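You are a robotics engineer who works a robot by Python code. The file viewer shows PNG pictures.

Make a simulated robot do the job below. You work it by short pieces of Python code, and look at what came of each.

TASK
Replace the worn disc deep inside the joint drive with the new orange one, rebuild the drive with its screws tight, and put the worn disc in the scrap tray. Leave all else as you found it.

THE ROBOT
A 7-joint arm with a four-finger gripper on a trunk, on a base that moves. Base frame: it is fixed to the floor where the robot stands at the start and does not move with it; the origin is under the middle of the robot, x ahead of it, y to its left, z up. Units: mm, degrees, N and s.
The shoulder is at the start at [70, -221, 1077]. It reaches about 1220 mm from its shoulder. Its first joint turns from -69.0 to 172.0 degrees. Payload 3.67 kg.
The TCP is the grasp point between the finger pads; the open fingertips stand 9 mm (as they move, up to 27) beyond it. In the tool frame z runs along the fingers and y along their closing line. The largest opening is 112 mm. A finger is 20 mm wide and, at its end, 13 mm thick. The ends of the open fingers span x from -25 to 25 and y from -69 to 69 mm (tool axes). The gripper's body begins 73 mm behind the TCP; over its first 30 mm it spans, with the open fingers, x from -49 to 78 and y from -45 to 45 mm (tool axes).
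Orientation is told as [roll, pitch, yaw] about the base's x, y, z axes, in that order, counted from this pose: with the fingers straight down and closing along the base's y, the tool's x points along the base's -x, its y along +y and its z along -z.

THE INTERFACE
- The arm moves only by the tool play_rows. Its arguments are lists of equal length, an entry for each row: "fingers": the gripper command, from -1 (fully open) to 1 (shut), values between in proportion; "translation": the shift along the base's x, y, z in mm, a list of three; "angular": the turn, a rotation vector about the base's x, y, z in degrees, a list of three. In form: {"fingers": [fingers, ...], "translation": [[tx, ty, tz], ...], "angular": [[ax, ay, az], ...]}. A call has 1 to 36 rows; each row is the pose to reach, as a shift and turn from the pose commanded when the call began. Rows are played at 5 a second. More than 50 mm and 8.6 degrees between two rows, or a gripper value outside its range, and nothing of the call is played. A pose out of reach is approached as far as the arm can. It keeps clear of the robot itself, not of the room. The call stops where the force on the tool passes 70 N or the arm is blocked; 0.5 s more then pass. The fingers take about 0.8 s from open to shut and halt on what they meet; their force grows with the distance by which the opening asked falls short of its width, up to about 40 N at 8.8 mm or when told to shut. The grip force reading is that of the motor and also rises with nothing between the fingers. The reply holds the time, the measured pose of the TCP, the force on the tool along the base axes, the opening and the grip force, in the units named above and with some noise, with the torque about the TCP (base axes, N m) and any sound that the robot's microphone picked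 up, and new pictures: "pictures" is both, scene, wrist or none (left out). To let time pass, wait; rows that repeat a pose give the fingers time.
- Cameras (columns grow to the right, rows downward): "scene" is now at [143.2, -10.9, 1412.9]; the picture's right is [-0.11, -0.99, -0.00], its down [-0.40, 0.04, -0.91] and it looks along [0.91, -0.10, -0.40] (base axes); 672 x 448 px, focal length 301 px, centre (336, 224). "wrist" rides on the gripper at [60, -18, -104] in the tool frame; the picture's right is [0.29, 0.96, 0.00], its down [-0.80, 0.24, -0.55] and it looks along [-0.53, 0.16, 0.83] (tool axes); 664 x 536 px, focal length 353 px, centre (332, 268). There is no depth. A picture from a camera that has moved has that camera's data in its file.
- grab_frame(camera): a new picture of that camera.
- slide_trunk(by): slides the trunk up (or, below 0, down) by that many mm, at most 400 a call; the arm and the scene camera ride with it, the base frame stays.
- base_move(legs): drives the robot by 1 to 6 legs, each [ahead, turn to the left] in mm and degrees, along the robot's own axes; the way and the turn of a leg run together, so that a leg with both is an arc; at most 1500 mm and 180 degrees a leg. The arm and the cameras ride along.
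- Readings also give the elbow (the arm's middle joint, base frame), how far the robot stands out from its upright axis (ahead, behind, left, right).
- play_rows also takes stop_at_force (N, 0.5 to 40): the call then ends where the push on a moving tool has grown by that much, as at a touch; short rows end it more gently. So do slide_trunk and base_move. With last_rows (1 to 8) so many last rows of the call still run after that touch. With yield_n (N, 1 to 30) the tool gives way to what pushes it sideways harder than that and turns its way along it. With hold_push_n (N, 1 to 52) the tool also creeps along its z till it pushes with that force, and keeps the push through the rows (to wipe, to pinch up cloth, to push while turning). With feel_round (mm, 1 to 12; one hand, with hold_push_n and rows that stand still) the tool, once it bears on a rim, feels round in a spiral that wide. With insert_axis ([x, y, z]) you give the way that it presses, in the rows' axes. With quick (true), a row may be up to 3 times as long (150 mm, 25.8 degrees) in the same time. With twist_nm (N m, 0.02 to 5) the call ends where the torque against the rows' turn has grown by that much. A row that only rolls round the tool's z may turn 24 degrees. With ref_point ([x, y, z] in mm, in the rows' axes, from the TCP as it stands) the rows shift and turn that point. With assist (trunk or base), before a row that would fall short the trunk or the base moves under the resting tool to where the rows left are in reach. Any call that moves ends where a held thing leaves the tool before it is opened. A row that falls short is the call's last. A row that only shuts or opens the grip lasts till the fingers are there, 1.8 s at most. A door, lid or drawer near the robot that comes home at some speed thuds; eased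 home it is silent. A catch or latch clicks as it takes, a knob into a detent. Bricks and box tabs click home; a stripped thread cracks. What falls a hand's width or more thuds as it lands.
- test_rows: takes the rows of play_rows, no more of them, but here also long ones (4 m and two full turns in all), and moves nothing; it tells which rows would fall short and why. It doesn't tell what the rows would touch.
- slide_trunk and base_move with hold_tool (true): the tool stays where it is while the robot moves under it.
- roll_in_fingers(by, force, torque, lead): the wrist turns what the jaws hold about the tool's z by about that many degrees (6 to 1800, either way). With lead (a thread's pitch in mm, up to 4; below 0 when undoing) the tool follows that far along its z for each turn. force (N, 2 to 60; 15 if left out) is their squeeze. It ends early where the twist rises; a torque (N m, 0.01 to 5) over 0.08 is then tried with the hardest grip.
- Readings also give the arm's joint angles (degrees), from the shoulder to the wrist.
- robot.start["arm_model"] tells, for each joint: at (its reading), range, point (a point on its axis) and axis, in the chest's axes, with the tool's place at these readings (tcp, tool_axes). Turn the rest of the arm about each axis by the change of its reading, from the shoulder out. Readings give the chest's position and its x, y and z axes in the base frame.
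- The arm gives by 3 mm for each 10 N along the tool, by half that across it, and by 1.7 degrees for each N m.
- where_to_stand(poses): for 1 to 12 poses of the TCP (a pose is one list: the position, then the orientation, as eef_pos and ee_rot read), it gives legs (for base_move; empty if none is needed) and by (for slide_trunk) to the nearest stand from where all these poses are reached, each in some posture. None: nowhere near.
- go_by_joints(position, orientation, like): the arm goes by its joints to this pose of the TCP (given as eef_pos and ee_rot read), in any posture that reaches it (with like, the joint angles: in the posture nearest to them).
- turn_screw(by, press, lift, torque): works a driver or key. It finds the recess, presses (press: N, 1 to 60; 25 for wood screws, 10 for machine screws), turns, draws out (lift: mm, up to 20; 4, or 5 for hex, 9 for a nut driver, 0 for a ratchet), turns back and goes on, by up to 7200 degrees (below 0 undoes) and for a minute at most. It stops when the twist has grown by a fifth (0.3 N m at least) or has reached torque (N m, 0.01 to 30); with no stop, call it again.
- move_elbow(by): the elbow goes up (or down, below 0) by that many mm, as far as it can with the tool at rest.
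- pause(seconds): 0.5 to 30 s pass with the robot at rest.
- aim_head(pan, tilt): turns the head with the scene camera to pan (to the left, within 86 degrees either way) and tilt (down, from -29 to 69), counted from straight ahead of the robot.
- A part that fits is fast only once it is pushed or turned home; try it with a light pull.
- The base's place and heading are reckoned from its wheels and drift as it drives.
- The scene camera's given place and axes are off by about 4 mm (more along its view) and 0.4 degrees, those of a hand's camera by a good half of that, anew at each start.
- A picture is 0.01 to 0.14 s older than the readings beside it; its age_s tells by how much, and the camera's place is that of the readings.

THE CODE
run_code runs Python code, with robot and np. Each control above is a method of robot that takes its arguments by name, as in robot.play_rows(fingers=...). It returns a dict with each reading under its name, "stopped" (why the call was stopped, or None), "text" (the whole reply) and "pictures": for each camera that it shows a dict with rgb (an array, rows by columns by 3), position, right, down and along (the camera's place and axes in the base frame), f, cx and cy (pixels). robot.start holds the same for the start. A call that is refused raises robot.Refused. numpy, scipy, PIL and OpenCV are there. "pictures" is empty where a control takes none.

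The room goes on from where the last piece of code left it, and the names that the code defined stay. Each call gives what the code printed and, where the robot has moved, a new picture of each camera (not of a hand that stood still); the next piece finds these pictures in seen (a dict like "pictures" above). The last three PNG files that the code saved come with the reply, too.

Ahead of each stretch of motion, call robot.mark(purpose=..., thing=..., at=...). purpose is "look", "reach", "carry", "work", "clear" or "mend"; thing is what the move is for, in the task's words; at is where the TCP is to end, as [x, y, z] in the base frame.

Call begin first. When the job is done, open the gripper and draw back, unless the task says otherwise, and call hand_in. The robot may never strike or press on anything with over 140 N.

Request:
begin()

```text
The code runs in /workdir/runs/start0.
time_s: 0.0
eef_pos: [621.7, -369.0, 1043.0]
ee_rot: [0.0, 0.1, 0.1]
contact_force: [0.5, 0.3, -0.2]
moment: [0.0, -0.02, -0.05]
width: 111.9
grasp_force: 0.1
joint angles: [165.5, 18.7, -4.4, 115.2, -22.2, -50.4, 5.3]
elbow: [227.7, -392.2, 1543.6]
trunk travel left (down, up): [-525.0, 315.0]
robot x, y, heading: [-2.8, 2.2, 0.1]
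stands out: [677.0, 280.0, 300.0, 467.0]
chest position: [0.2, -1.4, 1075.4]
chest axes: [[1.0, 0.0, -0.0001], [0.0, 1.0, 0.0004], [0.0001, -0.0004, 1.0]]
head pan, tilt: [-6.3, 23.9]
at 0 s; pictures: scene, wrist
```

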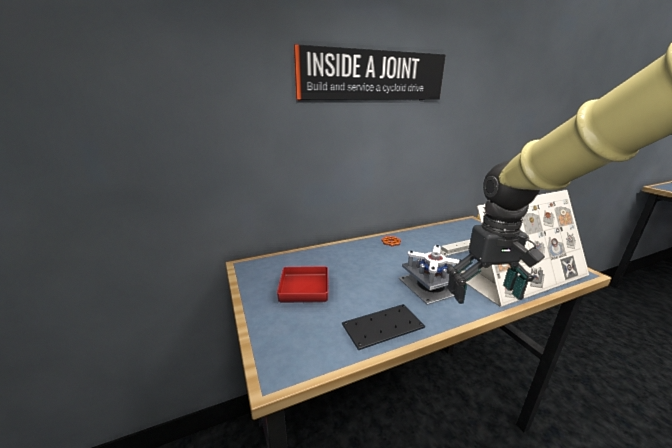

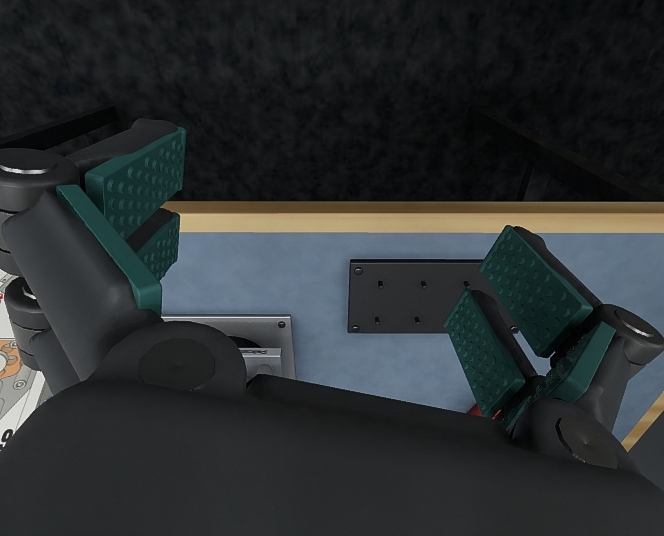

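```python
from PIL import Image
import cv2, json
print({k:v for k,v in robot.start.items() if k not in('pictures','text')})
for k,p in robot.start['pictures'].items():
    print(k,{a:b for a,b in p.items() if a!='rgb'})
def crop(p,box,s,name):
    im=Image.fromarray(p['rgb'] if isinstance(p,dict) else p).crop(box)
    im=im.resize((int(im.width*s),int(im.height*s)),Image.BICUBIC); im.save(name)
crop(robot.start['pictures']['scene'],(330,170,630,370),4,'a.png')
```

```text
{'stopped': None, 'time_s': 0.0, 'eef_pos': [621.7, -369.0, 1043.0], 'ee_rot': [0.0, 0.1, 0.1], 'contact_force': [0.5, 0.3, -0.2], 'moment': [0.0, -0.02, -0.05], 'width': 111.9, 'grasp_force': 0.1, 'joint angles': [165.5, 18.7, -4.4, 115.2, -22.2, -50.4, 5.3], 'elbow': [227.7, -392.2, 1543.6], 'trunk travel left (down, up)': [-525.0, 315.0], 'robot x, y, heading': [-2.8, 2.2, 0.1], 'stands out': [677.0, 280.0, 300.0, 467.0], 'chest position': [0.2, -1.4, 1075.4], 'chest axes': [[1.0, 0.0, -0.0001], [0.0, 1.0, 0.0004], [0.0001, -0.0004, 1.0]], 'head pan, tilt': [-6.3, 23.9], 'arm_model': {'at': [165.53, 18.74, -4.36, 115.17, -22.2, -50.44, 5.33], 'range': [[-66.0, 170.0], [-23.0, 147.0], [-147.0, 147.0], [2.0, 144.0], [-164.0, 164.0], [-115.0, 115.0], [-172.0, 172.0]], 'point': [[69.9, -135.7, 0.1], [69.9, -221.0, 0.2], [106.8, -271.1, 143.3], [227.9, -390.5, 467.1], [368.6, -391.3, 395.4], [619.2, -368.0, 187.5], [619.2, -368.1, 132.5]], 'axis': [[0.0, -1.0, 0.0004], [0.9683, -0.0001, -0.2498], [0.2365, -0.3209, 0.9171], [0.1536, 0.9444, 0.2908], [0.7677, 0.0713, -0.6369], [0.0929, -0.9957, 0.0004], [0.0001, -0.0004, -1.0]], 'slides': [False, False, False, False, False, False, False], 'tcp': [619.2, -368.1, -34.0], 'tool_axes': [[-1.0, 0.0, -0.0001], [0.0, 1.0, -0.0004], [0.0001, -0.0004, -1.0]]}}
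scene {'position': array([ 143.2,  -10.9, 1412.9]), 'right': array([-1.098e-01, -9.940e-01, -4.000e-04]), 'down': array([-0.4022,  0.0448, -0.9145]), 'along': array([ 0.909 , -0.1002, -0.4046]), 'f': 300.7, 'cx': 336.0, 'cy': 224.0, 'age_s': 0.043}
wrist {'position': array([ 560.3, -387.6, 1147.3]), 'right': array([-2.876e-01,  9.578e-01, -5.000e-04]), 'down': array([0.7972, 0.2397, 0.5541]), 'along': array([ 0.5308,  0.1589, -0.8324]), 'f': 353.2, 'cx': 332.0, 'cy': 268.0, 'age_s': 0.028}
at 0 s; pictures: a.png
```

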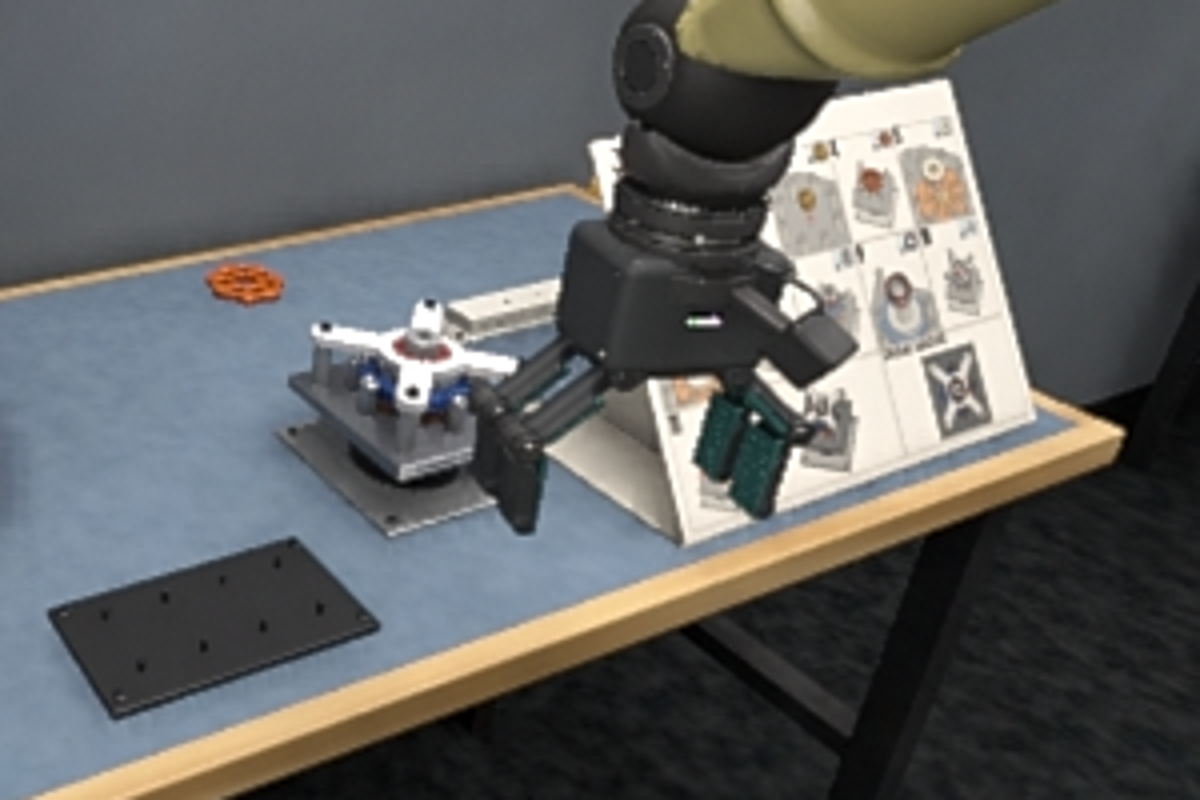

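```python
from scipy.spatial.transform import Rotation as Rot
np.set_printoptions(precision=2,suppress=True,linewidth=150)
def ray(p,u,v):
    d=np.array(p['along'])+np.array(p['right'])*(u-p['cx'])/p['f']+np.array(p['down'])*(v-p['cy'])/p['f']
    return np.array(p['position'],float),d/np.linalg.norm(d)
def onz(p,u,v,z):
    o,d=ray(p,u,v); return o+d*(z-o[2])/d[2]
def proj(p,X):
    X=np.array(X,float)-p['position']; z=X@p['along']
    return np.stack([p['cx']+p['f']*(X@p['right'])/z,p['cy']+p['f']*(X@p['down'])/z],-1)
def tri(*obs):
    A=np.zeros((3,3));b=np.zeros(3);R=[]
    for p,u,v in obs:
        o,d=ray(p,u,v);M=np.eye(3)-np.outer(d,d);A+=M;b+=M@o;R.append((o,M))
    X=np.linalg.solve(A,b)
    return X,np.array([np.linalg.norm(M@(X-o)) for o,M in R])
S0=robot.start['pictures']['scene'];W0=robot.start['pictures']['wrist']
print(tri((S0,425,327),(W0,350,260)),tri((S0,403,305),(W0,348,333)),tri((S0,427.5,303),(W0,291,315)))
z=tri((S0,425,327),(W0,350,260))[0][2]
for n,(u,v) in dict(t1=(252,410),t2=(610,278),t3=(226,263),t4=(473,216),orange=(391,241),tray=(304,290),pl=(383,327),card1=(501,306),card2=(588,275),fix=(399,278)).items(): print(n,onz(S0,u,v,z-4))
crop(W0,(0,200,664,536),2,'b.png')
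```

```text
(array([ 740.35, -314.85,  836.37]), array([3.08, 3.08])) (array([ 836.45, -285.13,  837.18]), array([4.54, 4.54])) (array([ 826.48, -356.44,  843.06]), array([2.07, 2.07]))
t1 [556.62 111.88 832.37]
t2 [  894.59 -1028.67   832.37]
t3 [1138.75  287.91  832.37]
t4 [1470.22 -856.64  832.37]
orange [1245.01 -366.41  832.37]
tray [941.57   3.88 832.37]
pl [ 752.97 -205.15  832.37]
card1 [ 799.04 -572.98  832.37]
card2 [ 919.36 -970.38  832.37]
fix [ 973.58 -317.44  832.37]
at 0 s; pictures: b.png
```

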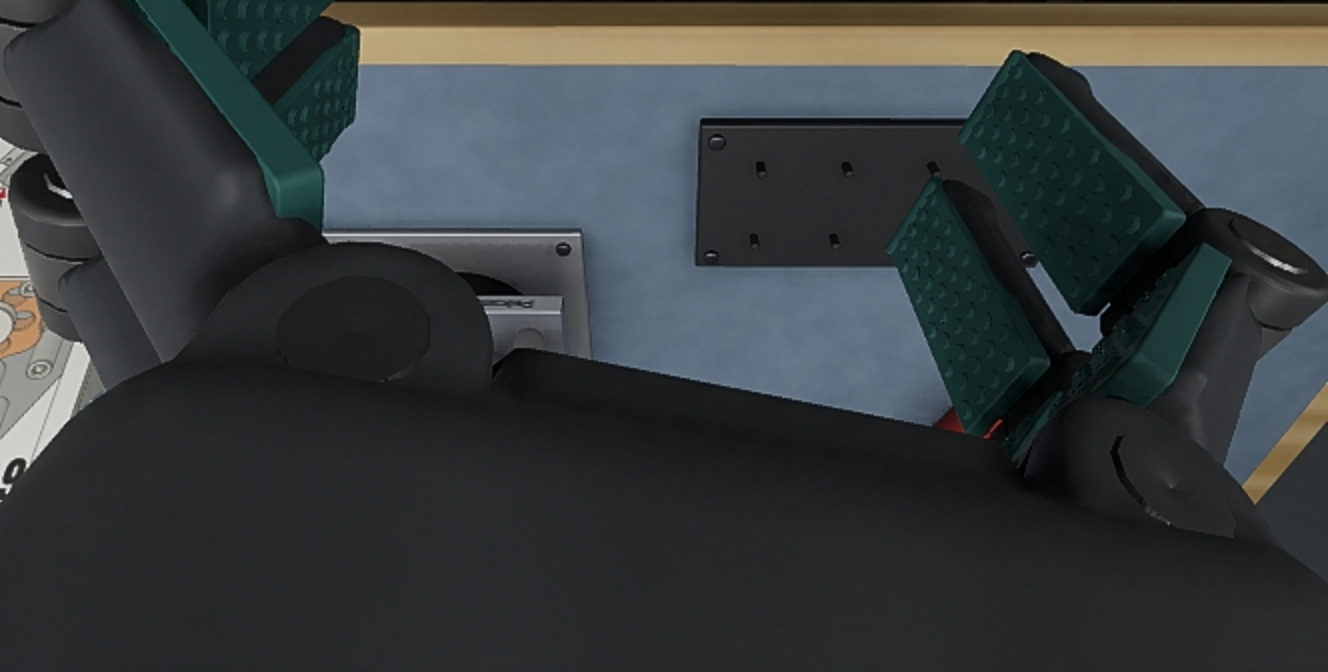

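```python
import os,pickle
R0=np.diag([-1.,1,-1])
def Rof(e): return Rot.from_euler('xyz',e,degrees=True).as_matrix()@R0
def eul(R): return Rot.from_matrix(R@R0.T).as_euler('xyz',degrees=True)
def rv(v): return Rot.from_rotvec(np.array(v,float),degrees=True).as_matrix()
A=np.radians(16.6); U=np.array([np.cos(A),np.sin(A),0]); V=np.array([-np.sin(A),np.cos(A),0]); Z=np.array([0,0,1.])
def uv(X): X=np.array(X); return np.array([X@U,X@V,X[2]])
def onplane(p,u,v,n,c):
    o,d=ray(p,u,v); return o+d*(c-o@n)/(d@n)
print(uv(onplane(S0,567,190,V,-1193)),uv(onplane(S0,477,206,V,-778)))
class St: pass
st=St(); st.last=robot.start; st.p=np.array(robot.start['eef_pos']); st.R=Rof(robot.start['ee_rot']); st.g=-1.
def upd(r,show=True):
    st.last=r
    if show: print('t',r['time_s'],'pos',r['eef_pos'],'rot',r['ee_rot'],'F',r['contact_force'],'M',r['moment'],'w',r['width'],'gf',r['grasp_force'],'stop',r['stopped'])
    extra=[l for l in r['text'].split('\n') if not any(l.startswith(k) for k in ('time_s','eef_pos','ee_rot','contact_force','moment','width','grasp_force','joint angles','elbow','trunk travel','robot x','stands out','chest','head pan'))]
    if extra and show: print('   ',' | '.join(extra))
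    return r
def sync(r=None):
    r=r or st.last; st.p=np.array(r['eef_pos'],float); st.R=Rof(r['ee_rot'])
def plan(wps,v=40,w=7.5,ease=True):
    # wps: list of (pos,R,g); returns smooth rows along the polyline
    P=[st.p.copy()];Rs=[st.R.copy()];G=[st.g]
    for p,R,g in wps:
        P.append(P[-1] if p is None else np.array(p,float));Rs.append(Rs[-1] if R is None else R);G.append(G[-1] if g is None else g)
    L=[max(np.linalg.norm(P[i+1]-P[i])/v,np.degrees(Rot.from_matrix(Rs[i+1]@Rs[i].T).magnitude())/w,1e-3) for i in range(len(wps))]
    C=np.r_[0,np.cumsum(L)];T=C[-1]
    n=max(1,int(np.ceil(T)))
    if ease and T>1.5:
        n=int(np.ceil(T+1.2)); sp=np.ones(n); sp[0]=.5; sp[-1]=.35
        s=np.cumsum(sp)/sp.sum()*T
    else: s=np.arange(1,n+1)/n*T
    out=[]
    for x in s:
        i=min(np.searchsorted(C,x-1e-9)-1,len(L)-1);i=max(i,0);f=min(1,(x-C[i])/L[i])
        d=Rot.from_matrix(Rs[i+1]@Rs[i].T).as_rotvec()
        out.append((P[i]+f*(P[i+1]-P[i]),Rot.from_rotvec(d*f).as_matrix()@Rs[i],G[i]+f*(G[i+1]-G[i])))
    return out
def rows(poses):
    return dict(fingers=[float(np.clip(g,-1,1)) for p,R,g in poses],translation=[(p-st.p).tolist() for p,R,g in poses],angular=[Rot.from_matrix(R@st.R.T).as_rotvec(degrees=True).tolist() for p,R,g in poses])
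def play(poses,show=True,**kw):
    while poses:
        ch,poses=poses[:36],poses[36:]
        r=robot.play_rows(**rows(ch),**kw); upd(r,show)
        st.g=ch[-1][2]
        if r['stopped'] or 'hold_push_n' in kw or 'yield_n' in kw: 
            sync(r); break
        st.p,st.R=ch[-1][0].copy(),ch[-1][1].copy()
    return r
def go(*wps,v=40,w=7.5,hold=0,ease=True,**kw):
    ps=plan(wps,v,w,ease); ps+= [ps[-1]]*hold
    return play(ps,**kw)
def test(*wps,v=40,w=7.5): 
    ps=plan(wps,v,w); print(len(ps),robot.test_rows(**rows(ps[:36]))['text'])
CAM=np.array([60,-18,-104.])
Rc=rv(-V*38)@R0
for vv in (-900,-1070):
    c=U*420+V*vv+Z*1110; print(c-Rc@CAM)
pc1=U*420+V*-900+Z*1110-Rc@CAM
test((pc1,Rc,-1))
```

```text
[  752.47 -1193.    1094.55] [ 756.09 -778.   1093.8 ]
[ 768.25 -710.   1066.61]
[ 816.82 -872.92 1066.61]
11 every row is in reach
at 0 s; pictures: scene, wrist
```

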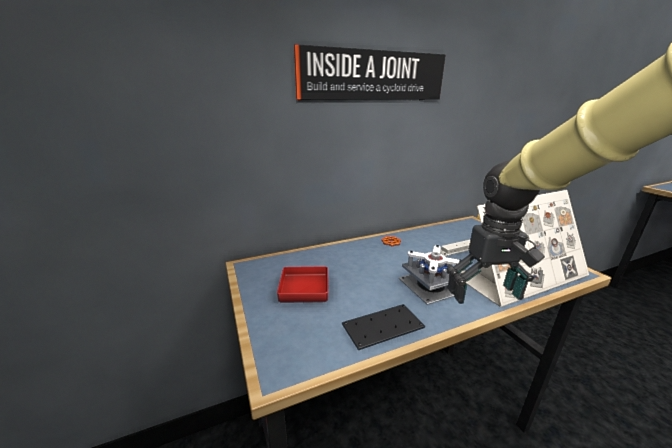

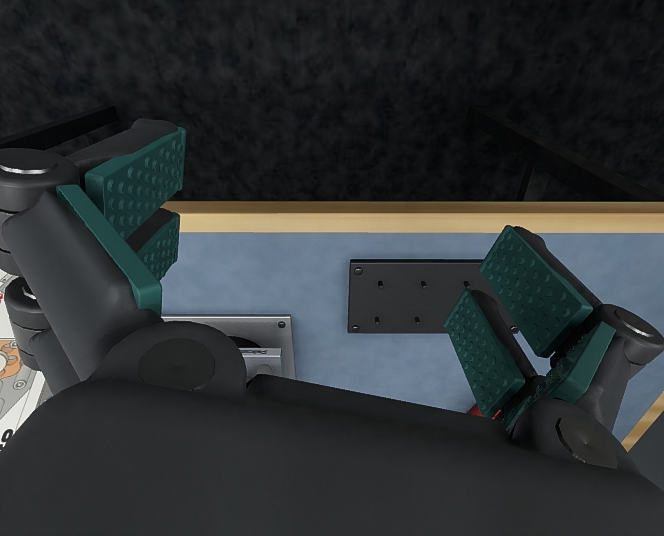

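```python
pc1=U*425+V*-915+Z*1108-Rc@CAM
robot.mark(purpose='look',thing='instruction card of the joint drive',at=pc1.tolist())
r=go((pc1,Rc,-1),hold=1)
def grab(c): 
    r=robot.grab_frame(camera=c); return r['pictures'][c]
W1=grab('wrist');S1=grab('scene')
Image.fromarray(W1['rgb']).rotate(180).crop((0,130,664,536)).resize((1660,1015),Image.BICUBIC).save('a.png')
crop(S1,(350,190,550,330),6,'b.png')
```

```text
t 3.0 pos [775.8, -722.6, 1064.7] rot [12.9, -36.0, -4.2] F [0.1, 0.1, -0.4] M [-0.02, 0.01, 0.0] w 111.9 gf 0.1 stop None
    joints allow a turn about the tool's z of: [250.0, -170.0]
at 3 s; pictures: scene, wrist, a.png, b.png
```

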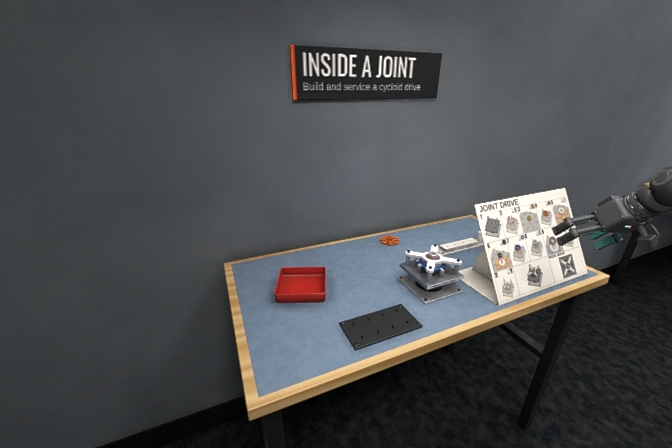

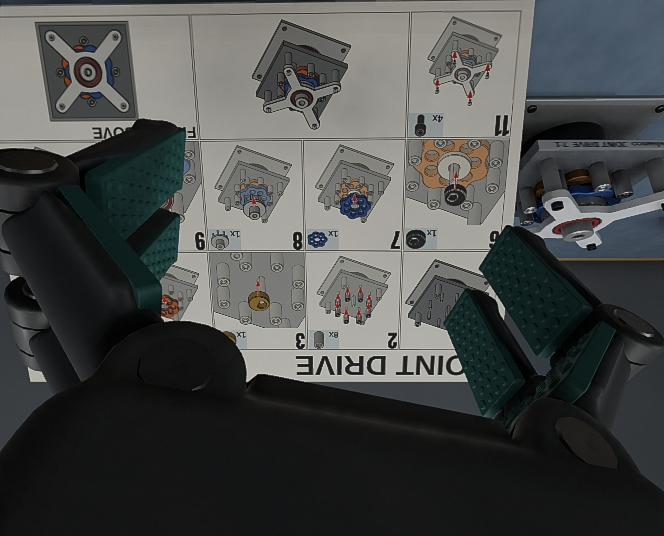

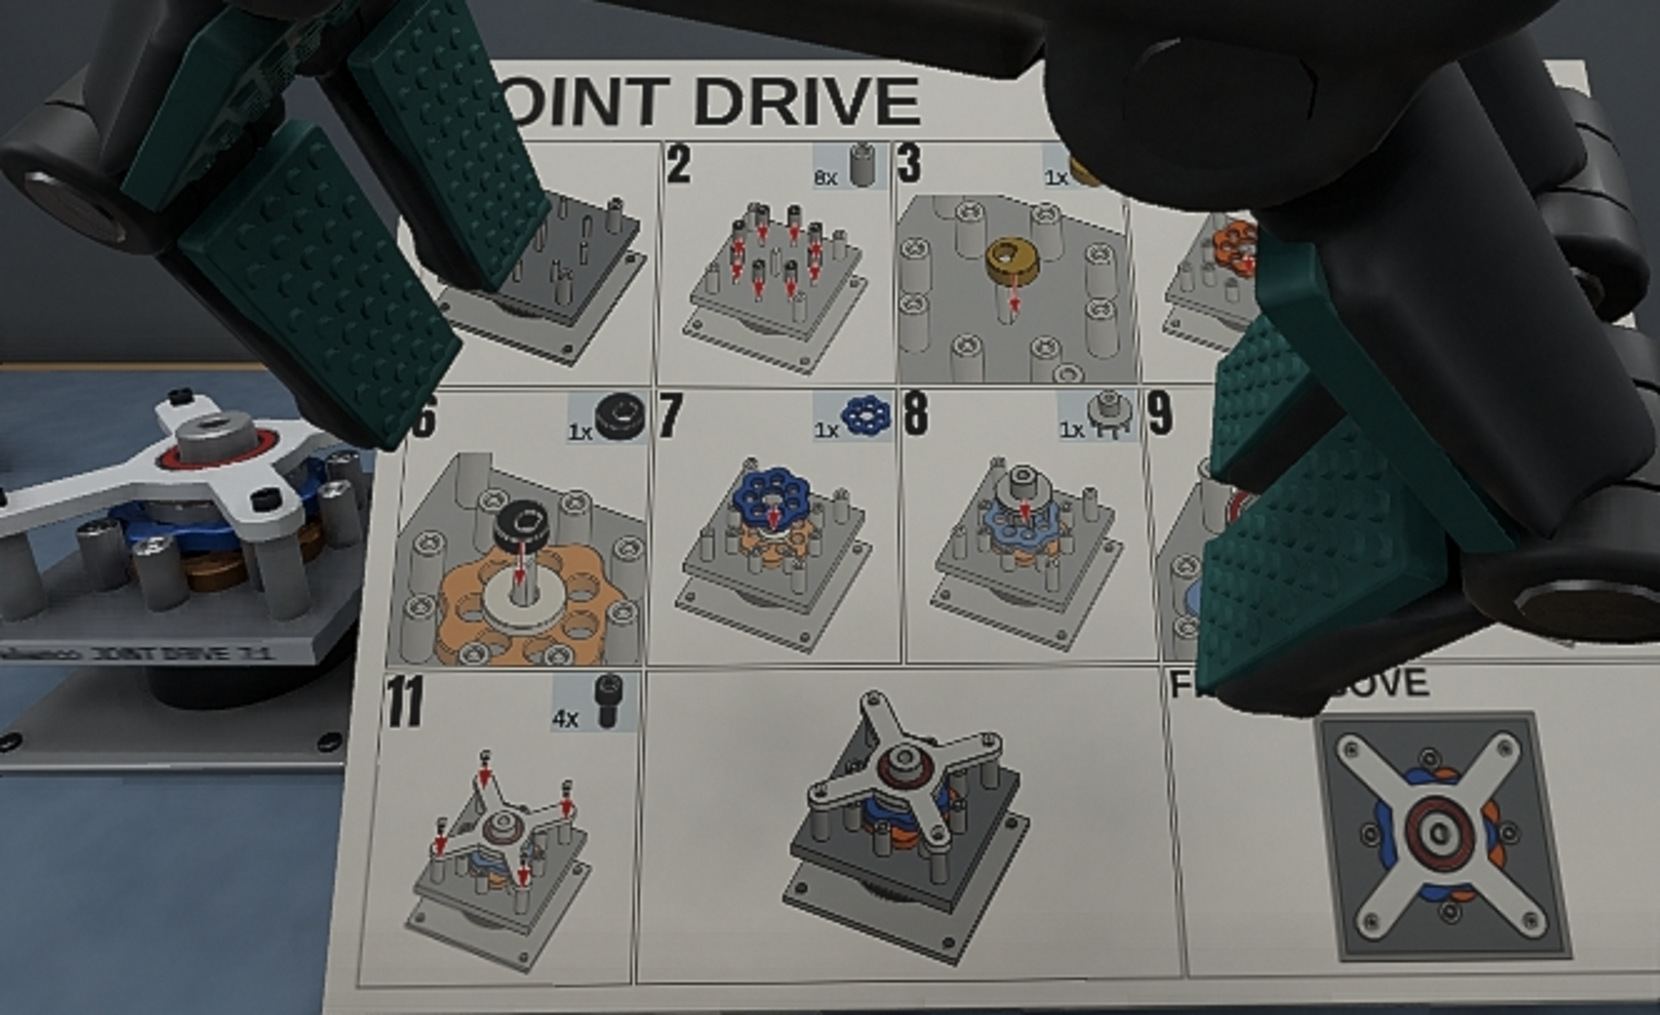

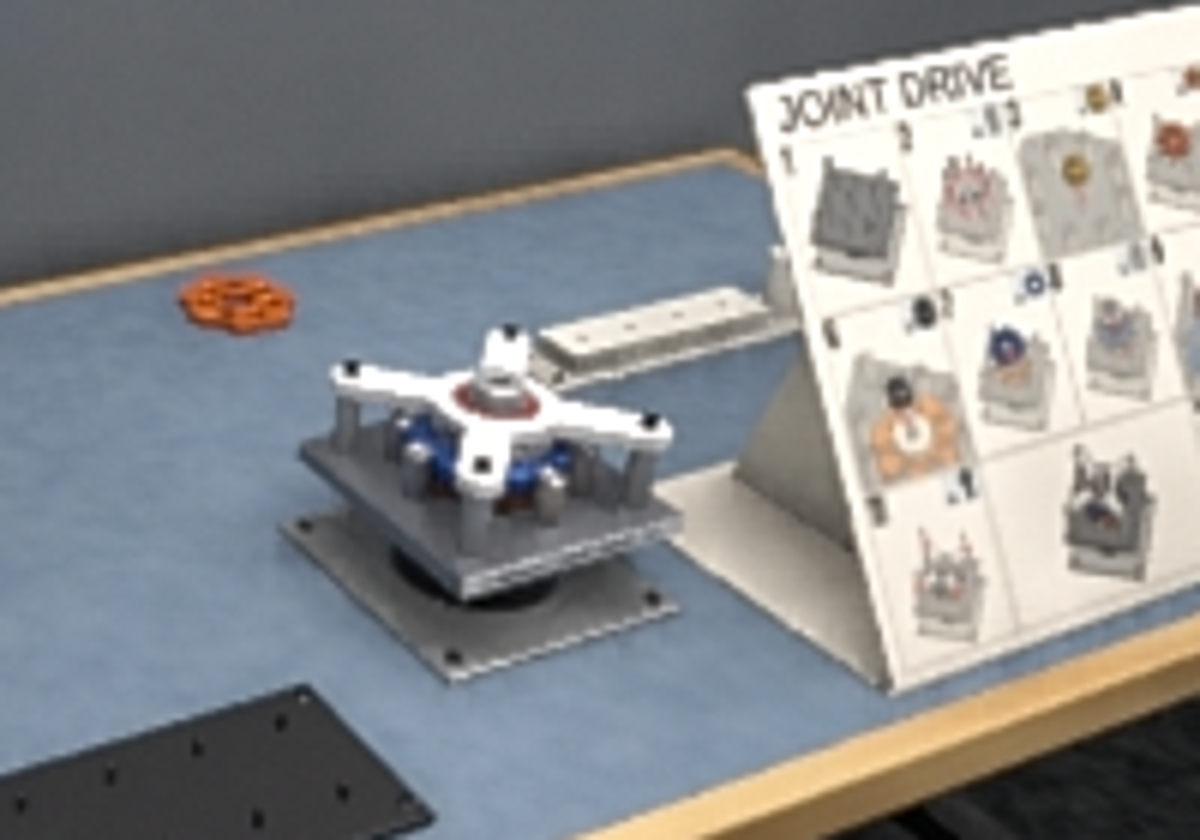

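```python
pc2=U*470+V*-1085+Z*1108-Rc@CAM
robot.mark(purpose='look',thing='right half of the instruction card',at=pc2.tolist())
r=go((pc2,Rc,-1),hold=1)
W2=grab('wrist');S2=grab('scene')
def avg(c,n=4):
    ps=[grab(c) for i in range(n)]; p=dict(ps[-1]); p['rgb']=np.mean([q['rgb'] for q in ps],0).round().astype(np.uint8)
    for k in('position','right','down','along'): p[k]=np.mean([q[k] for q in ps],0)
    return p
W2=avg('wrist')
Image.fromarray(W2['rgb']).rotate(180).crop((150,150,500,536)).resize((1400,1544),Image.BICUBIC).save('a.png')
Image.fromarray(W1['rgb']).rotate(180).crop((0,170,370,420)).resize((1480,1000),Image.BICUBIC).save('b.png')
print(r['text'])
```

```text
t 5.6 pos [866.7, -872.6, 1064.3] rot [12.6, -36.0, -4.3] F [-0.6, -0.4, 0.8] M [0.01, -0.01, 0.03] w 111.9 gf 0.0 stop None
    joints allow a turn about the tool's z of: [230.0, -140.0]
time_s: 5.6
eef_pos: [866.7, -872.6, 1064.3]
ee_rot: [12.6, -36.0, -4.3]
contact_force: [-0.6, -0.4, 0.8]
moment: [0.01, -0.01, 0.03]
width: 111.9
grasp_force: 0.0
joint angles: [131.1, 52.1, 12.3, 40.1, -11.1, -60.8, -41.2]
elbow: [337.4, -626.6, 1267.8]
joints allow a turn about the tool's z of: [230.0, -140.0]
trunk travel left (down, up): [-525.0, 315.0]
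robot x, y, heading: [-2.8, 2.2, 0.1]
stands out: [896.0, 280.0, 300.0, 981.0]
chest position: [0.3, -11.6, 1080.1]
chest axes: [[1.0, 0.0001, -0.0002], [-0.0001, 0.9999, 0.0102], [0.0002, -0.0102, 0.9999]]
head pan, tilt: [-6.3, 23.9]
at 6 s; pictures: scene, wrist, a.png, b.png
```

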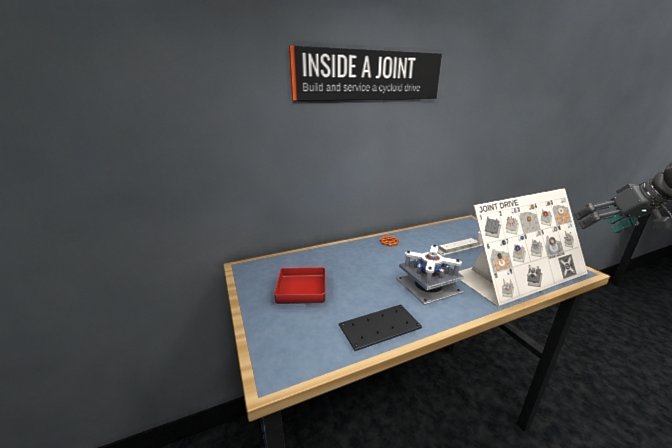

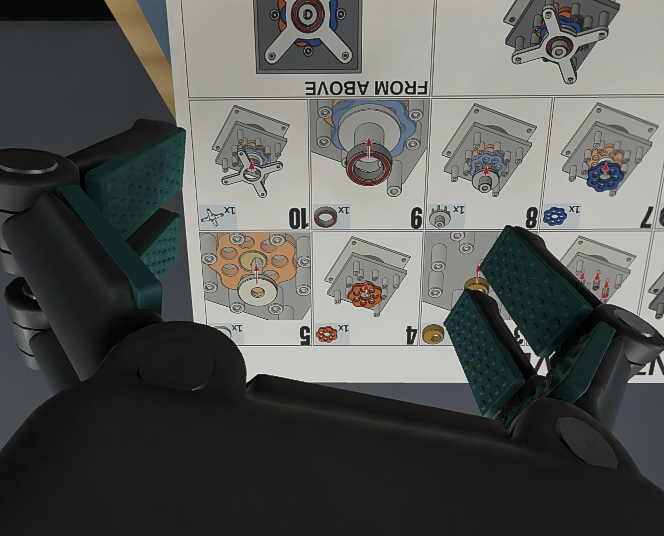

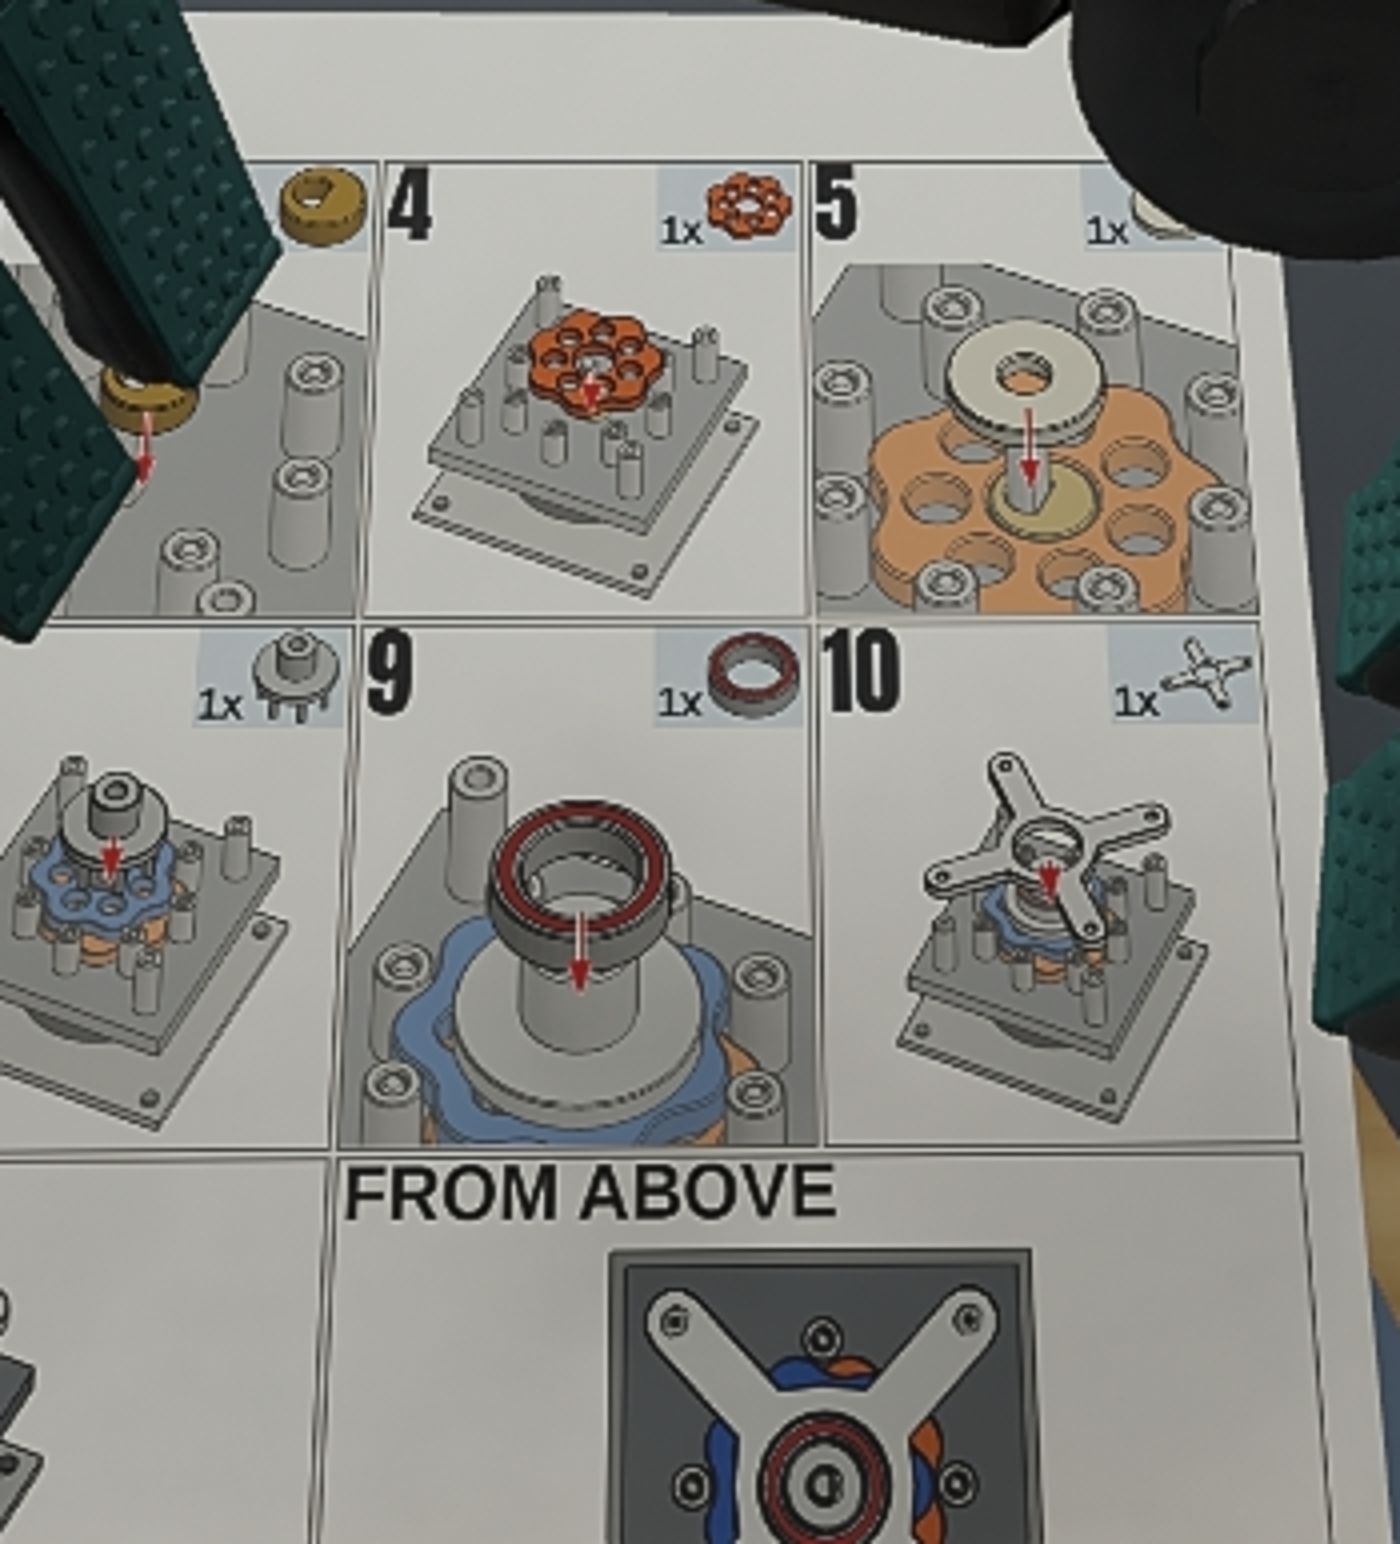

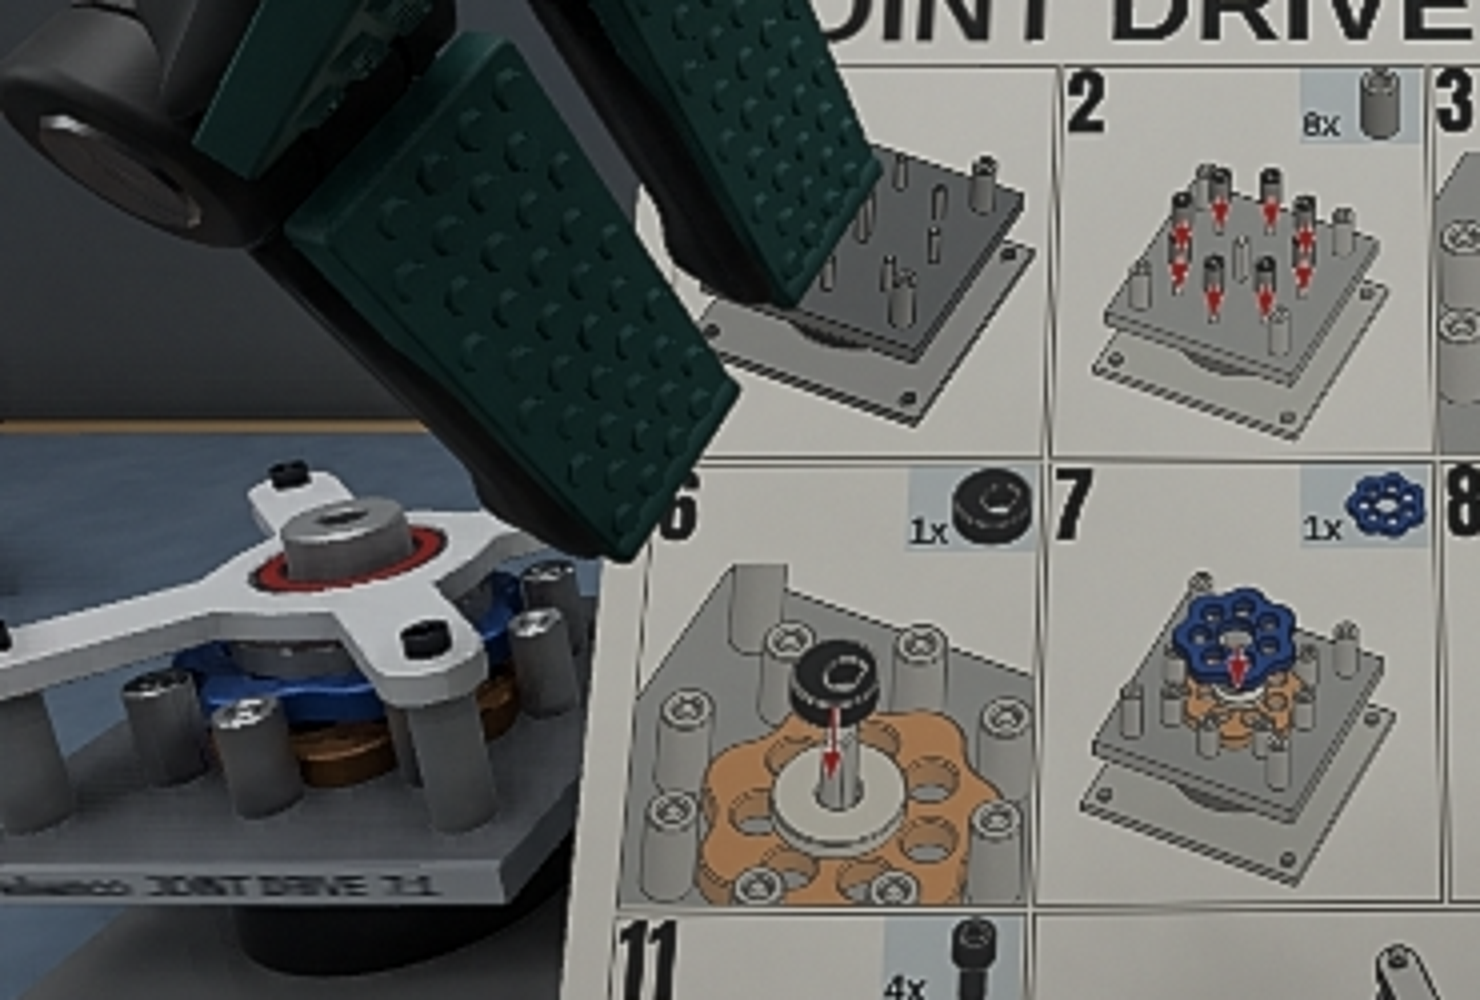

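```python
from scipy.optimize import fsolve
def sim(legs):
    x=y=h=0
    for d,t in legs:
        t=np.radians(t)
        for i in range(100): x+=d/100*np.cos(h+t*(i+.5)/100); y+=d/100*np.sin(h+t*(i+.5)/100)
        h+=t
    return np.array([x,y,np.degrees(h)])
tg=U*170+V*-400
s=fsolve(lambda s: sim([[70,s[0]],[s[1],0],[70,16.6-s[0]]])[:2]-tg[:2],[-60,300])
legs=[[70,float(s[0])],[float(s[1]),0],[70,float(16.6-s[0])]];print(legs)
print(uv(onz(S2,441,248,845)),uv(onz(S2,481,243,845)))
robot.mark(purpose='reach',thing='joint drive (drive up to the table)',at=(tg+U*520-V*250+Z*1170).tolist())
go(([520,-250,1170],Rof([0,0,-16.7]),-1),v=48)
r=upd(robot.base_move(legs=legs)); sync(); print(r['text'])
r=upd(robot.aim_head(pan=-14,tilt=42))
```

```text
[[70, -60.14640997602441], [319.6188671798204, 0], [70, 76.74640997602441]]
[ 933.53 -846.69  845.  ] [  901.66 -1022.59   845.  ]
t 11.8 pos [517.4, -249.0, 1169.5] rot [0.3, -0.2, -16.8] F [0.4, -0.1, -0.5] M [-0.02, 0.04, -0.03] w 111.9 gf 0.1 stop None
    joints allow a turn about the tool's z of: [110.0, -260.0]
t 20.1 pos [845.6, -433.5, 1168.5] rot [-0.1, 0.0, -0.3] F [0.1, 0.6, -0.1] M [-0.01, 0.04, 0.02] w 111.9 gf 0.0 stop None
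time_s: 20.1
eef_pos: [845.6, -433.5, 1168.5]
ee_rot: [-0.1, 0.0, -0.3]
contact_force: [0.1, 0.6, -0.1]
moment: [-0.01, 0.04, 0.02]
width: 111.9
grasp_force: 0.0
joint angles: [148.2, 57.4, 62.3, 122.4, -53.4, -94.8, 75.9]
elbow: [695.0, -887.2, 1328.5]
trunk travel left (down, up): [-525.0, 315.0]
robot x, y, heading: [280.2, -342.0, 16.7]
stands out: [574.0, 280.0, 300.0, 733.0]
chest position: [280.3, -341.4, 1077.4]
chest axes: [[0.9587, 0.2845, -0.0005], [-0.2845, 0.9587, 0.0004], [0.0006, -0.0002, 1.0]]
head pan, tilt: [-6.3, 23.9]
t 21.4 pos [845.6, -434.6, 1169.5] rot [-0.1, -0.1, -0.3] F [0.3, 0.0, 0.9] M [0.03, 0.0, 0.0] w 111.9 gf 0.0 stop None
at 21 s; pictures: scene, wrist
```

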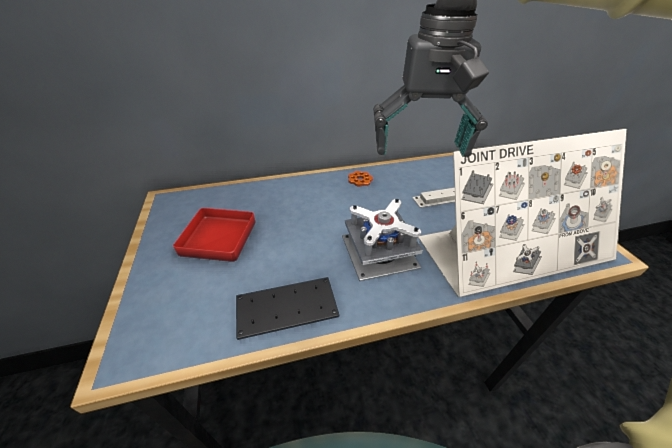

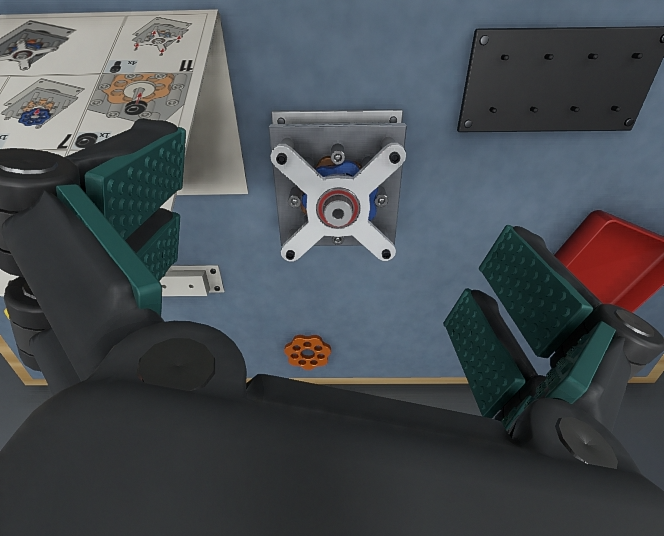

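```python
sync()
W3=avg('wrist');S3=avg('scene')
def gridcrop(p,box,s,name,step=10,marks=None,rot=False):
    from PIL import ImageDraw
    a=p['rgb'] if isinstance(p,dict) else p
    im=Image.fromarray(a).crop(box); im=im.resize((int(im.width*s),int(im.height*s)),Image.BICUBIC)
    d=ImageDraw.Draw(im)
    for x in range((box[0]//step+1)*step,box[2],step):
        X=(x-box[0])*s; d.line([X,0,X,8],fill=(255,255,0)); d.text((X+2,8),str(x),fill=(255,255,0))
    for y in range((box[1]//step+1)*step,box[3],step):
        Y=(y-box[1])*s; d.line([0,Y,8,Y],fill=(255,255,0)); d.text((10,Y-5),str(y),fill=(255,255,0))
    if marks is not None:
        for m in marks:
            m=np.atleast_2d(m); q=(m-np.array(box[:2]))*s
            if len(q)==1: x,y=q[0]; d.line([x-5,y,x+5,y],fill=(0,255,0)); d.line([x,y-5,x,y+5],fill=(0,255,0))
            else:
                for x,y in q: d.ellipse([x-.8,y-.8,x+.8,y+.8],fill=(0,255,0))
    im.save(name); return im
gridcrop(W3,(250,100,430,280),6,'a.png')
gridcrop(S3,(330,160,470,290),8,'b.png')
gridcrop(W3,(0,230,350,400),4,'c.png',20)
```

```text
at 21 s; pictures: a.png, b.png, c.png
```

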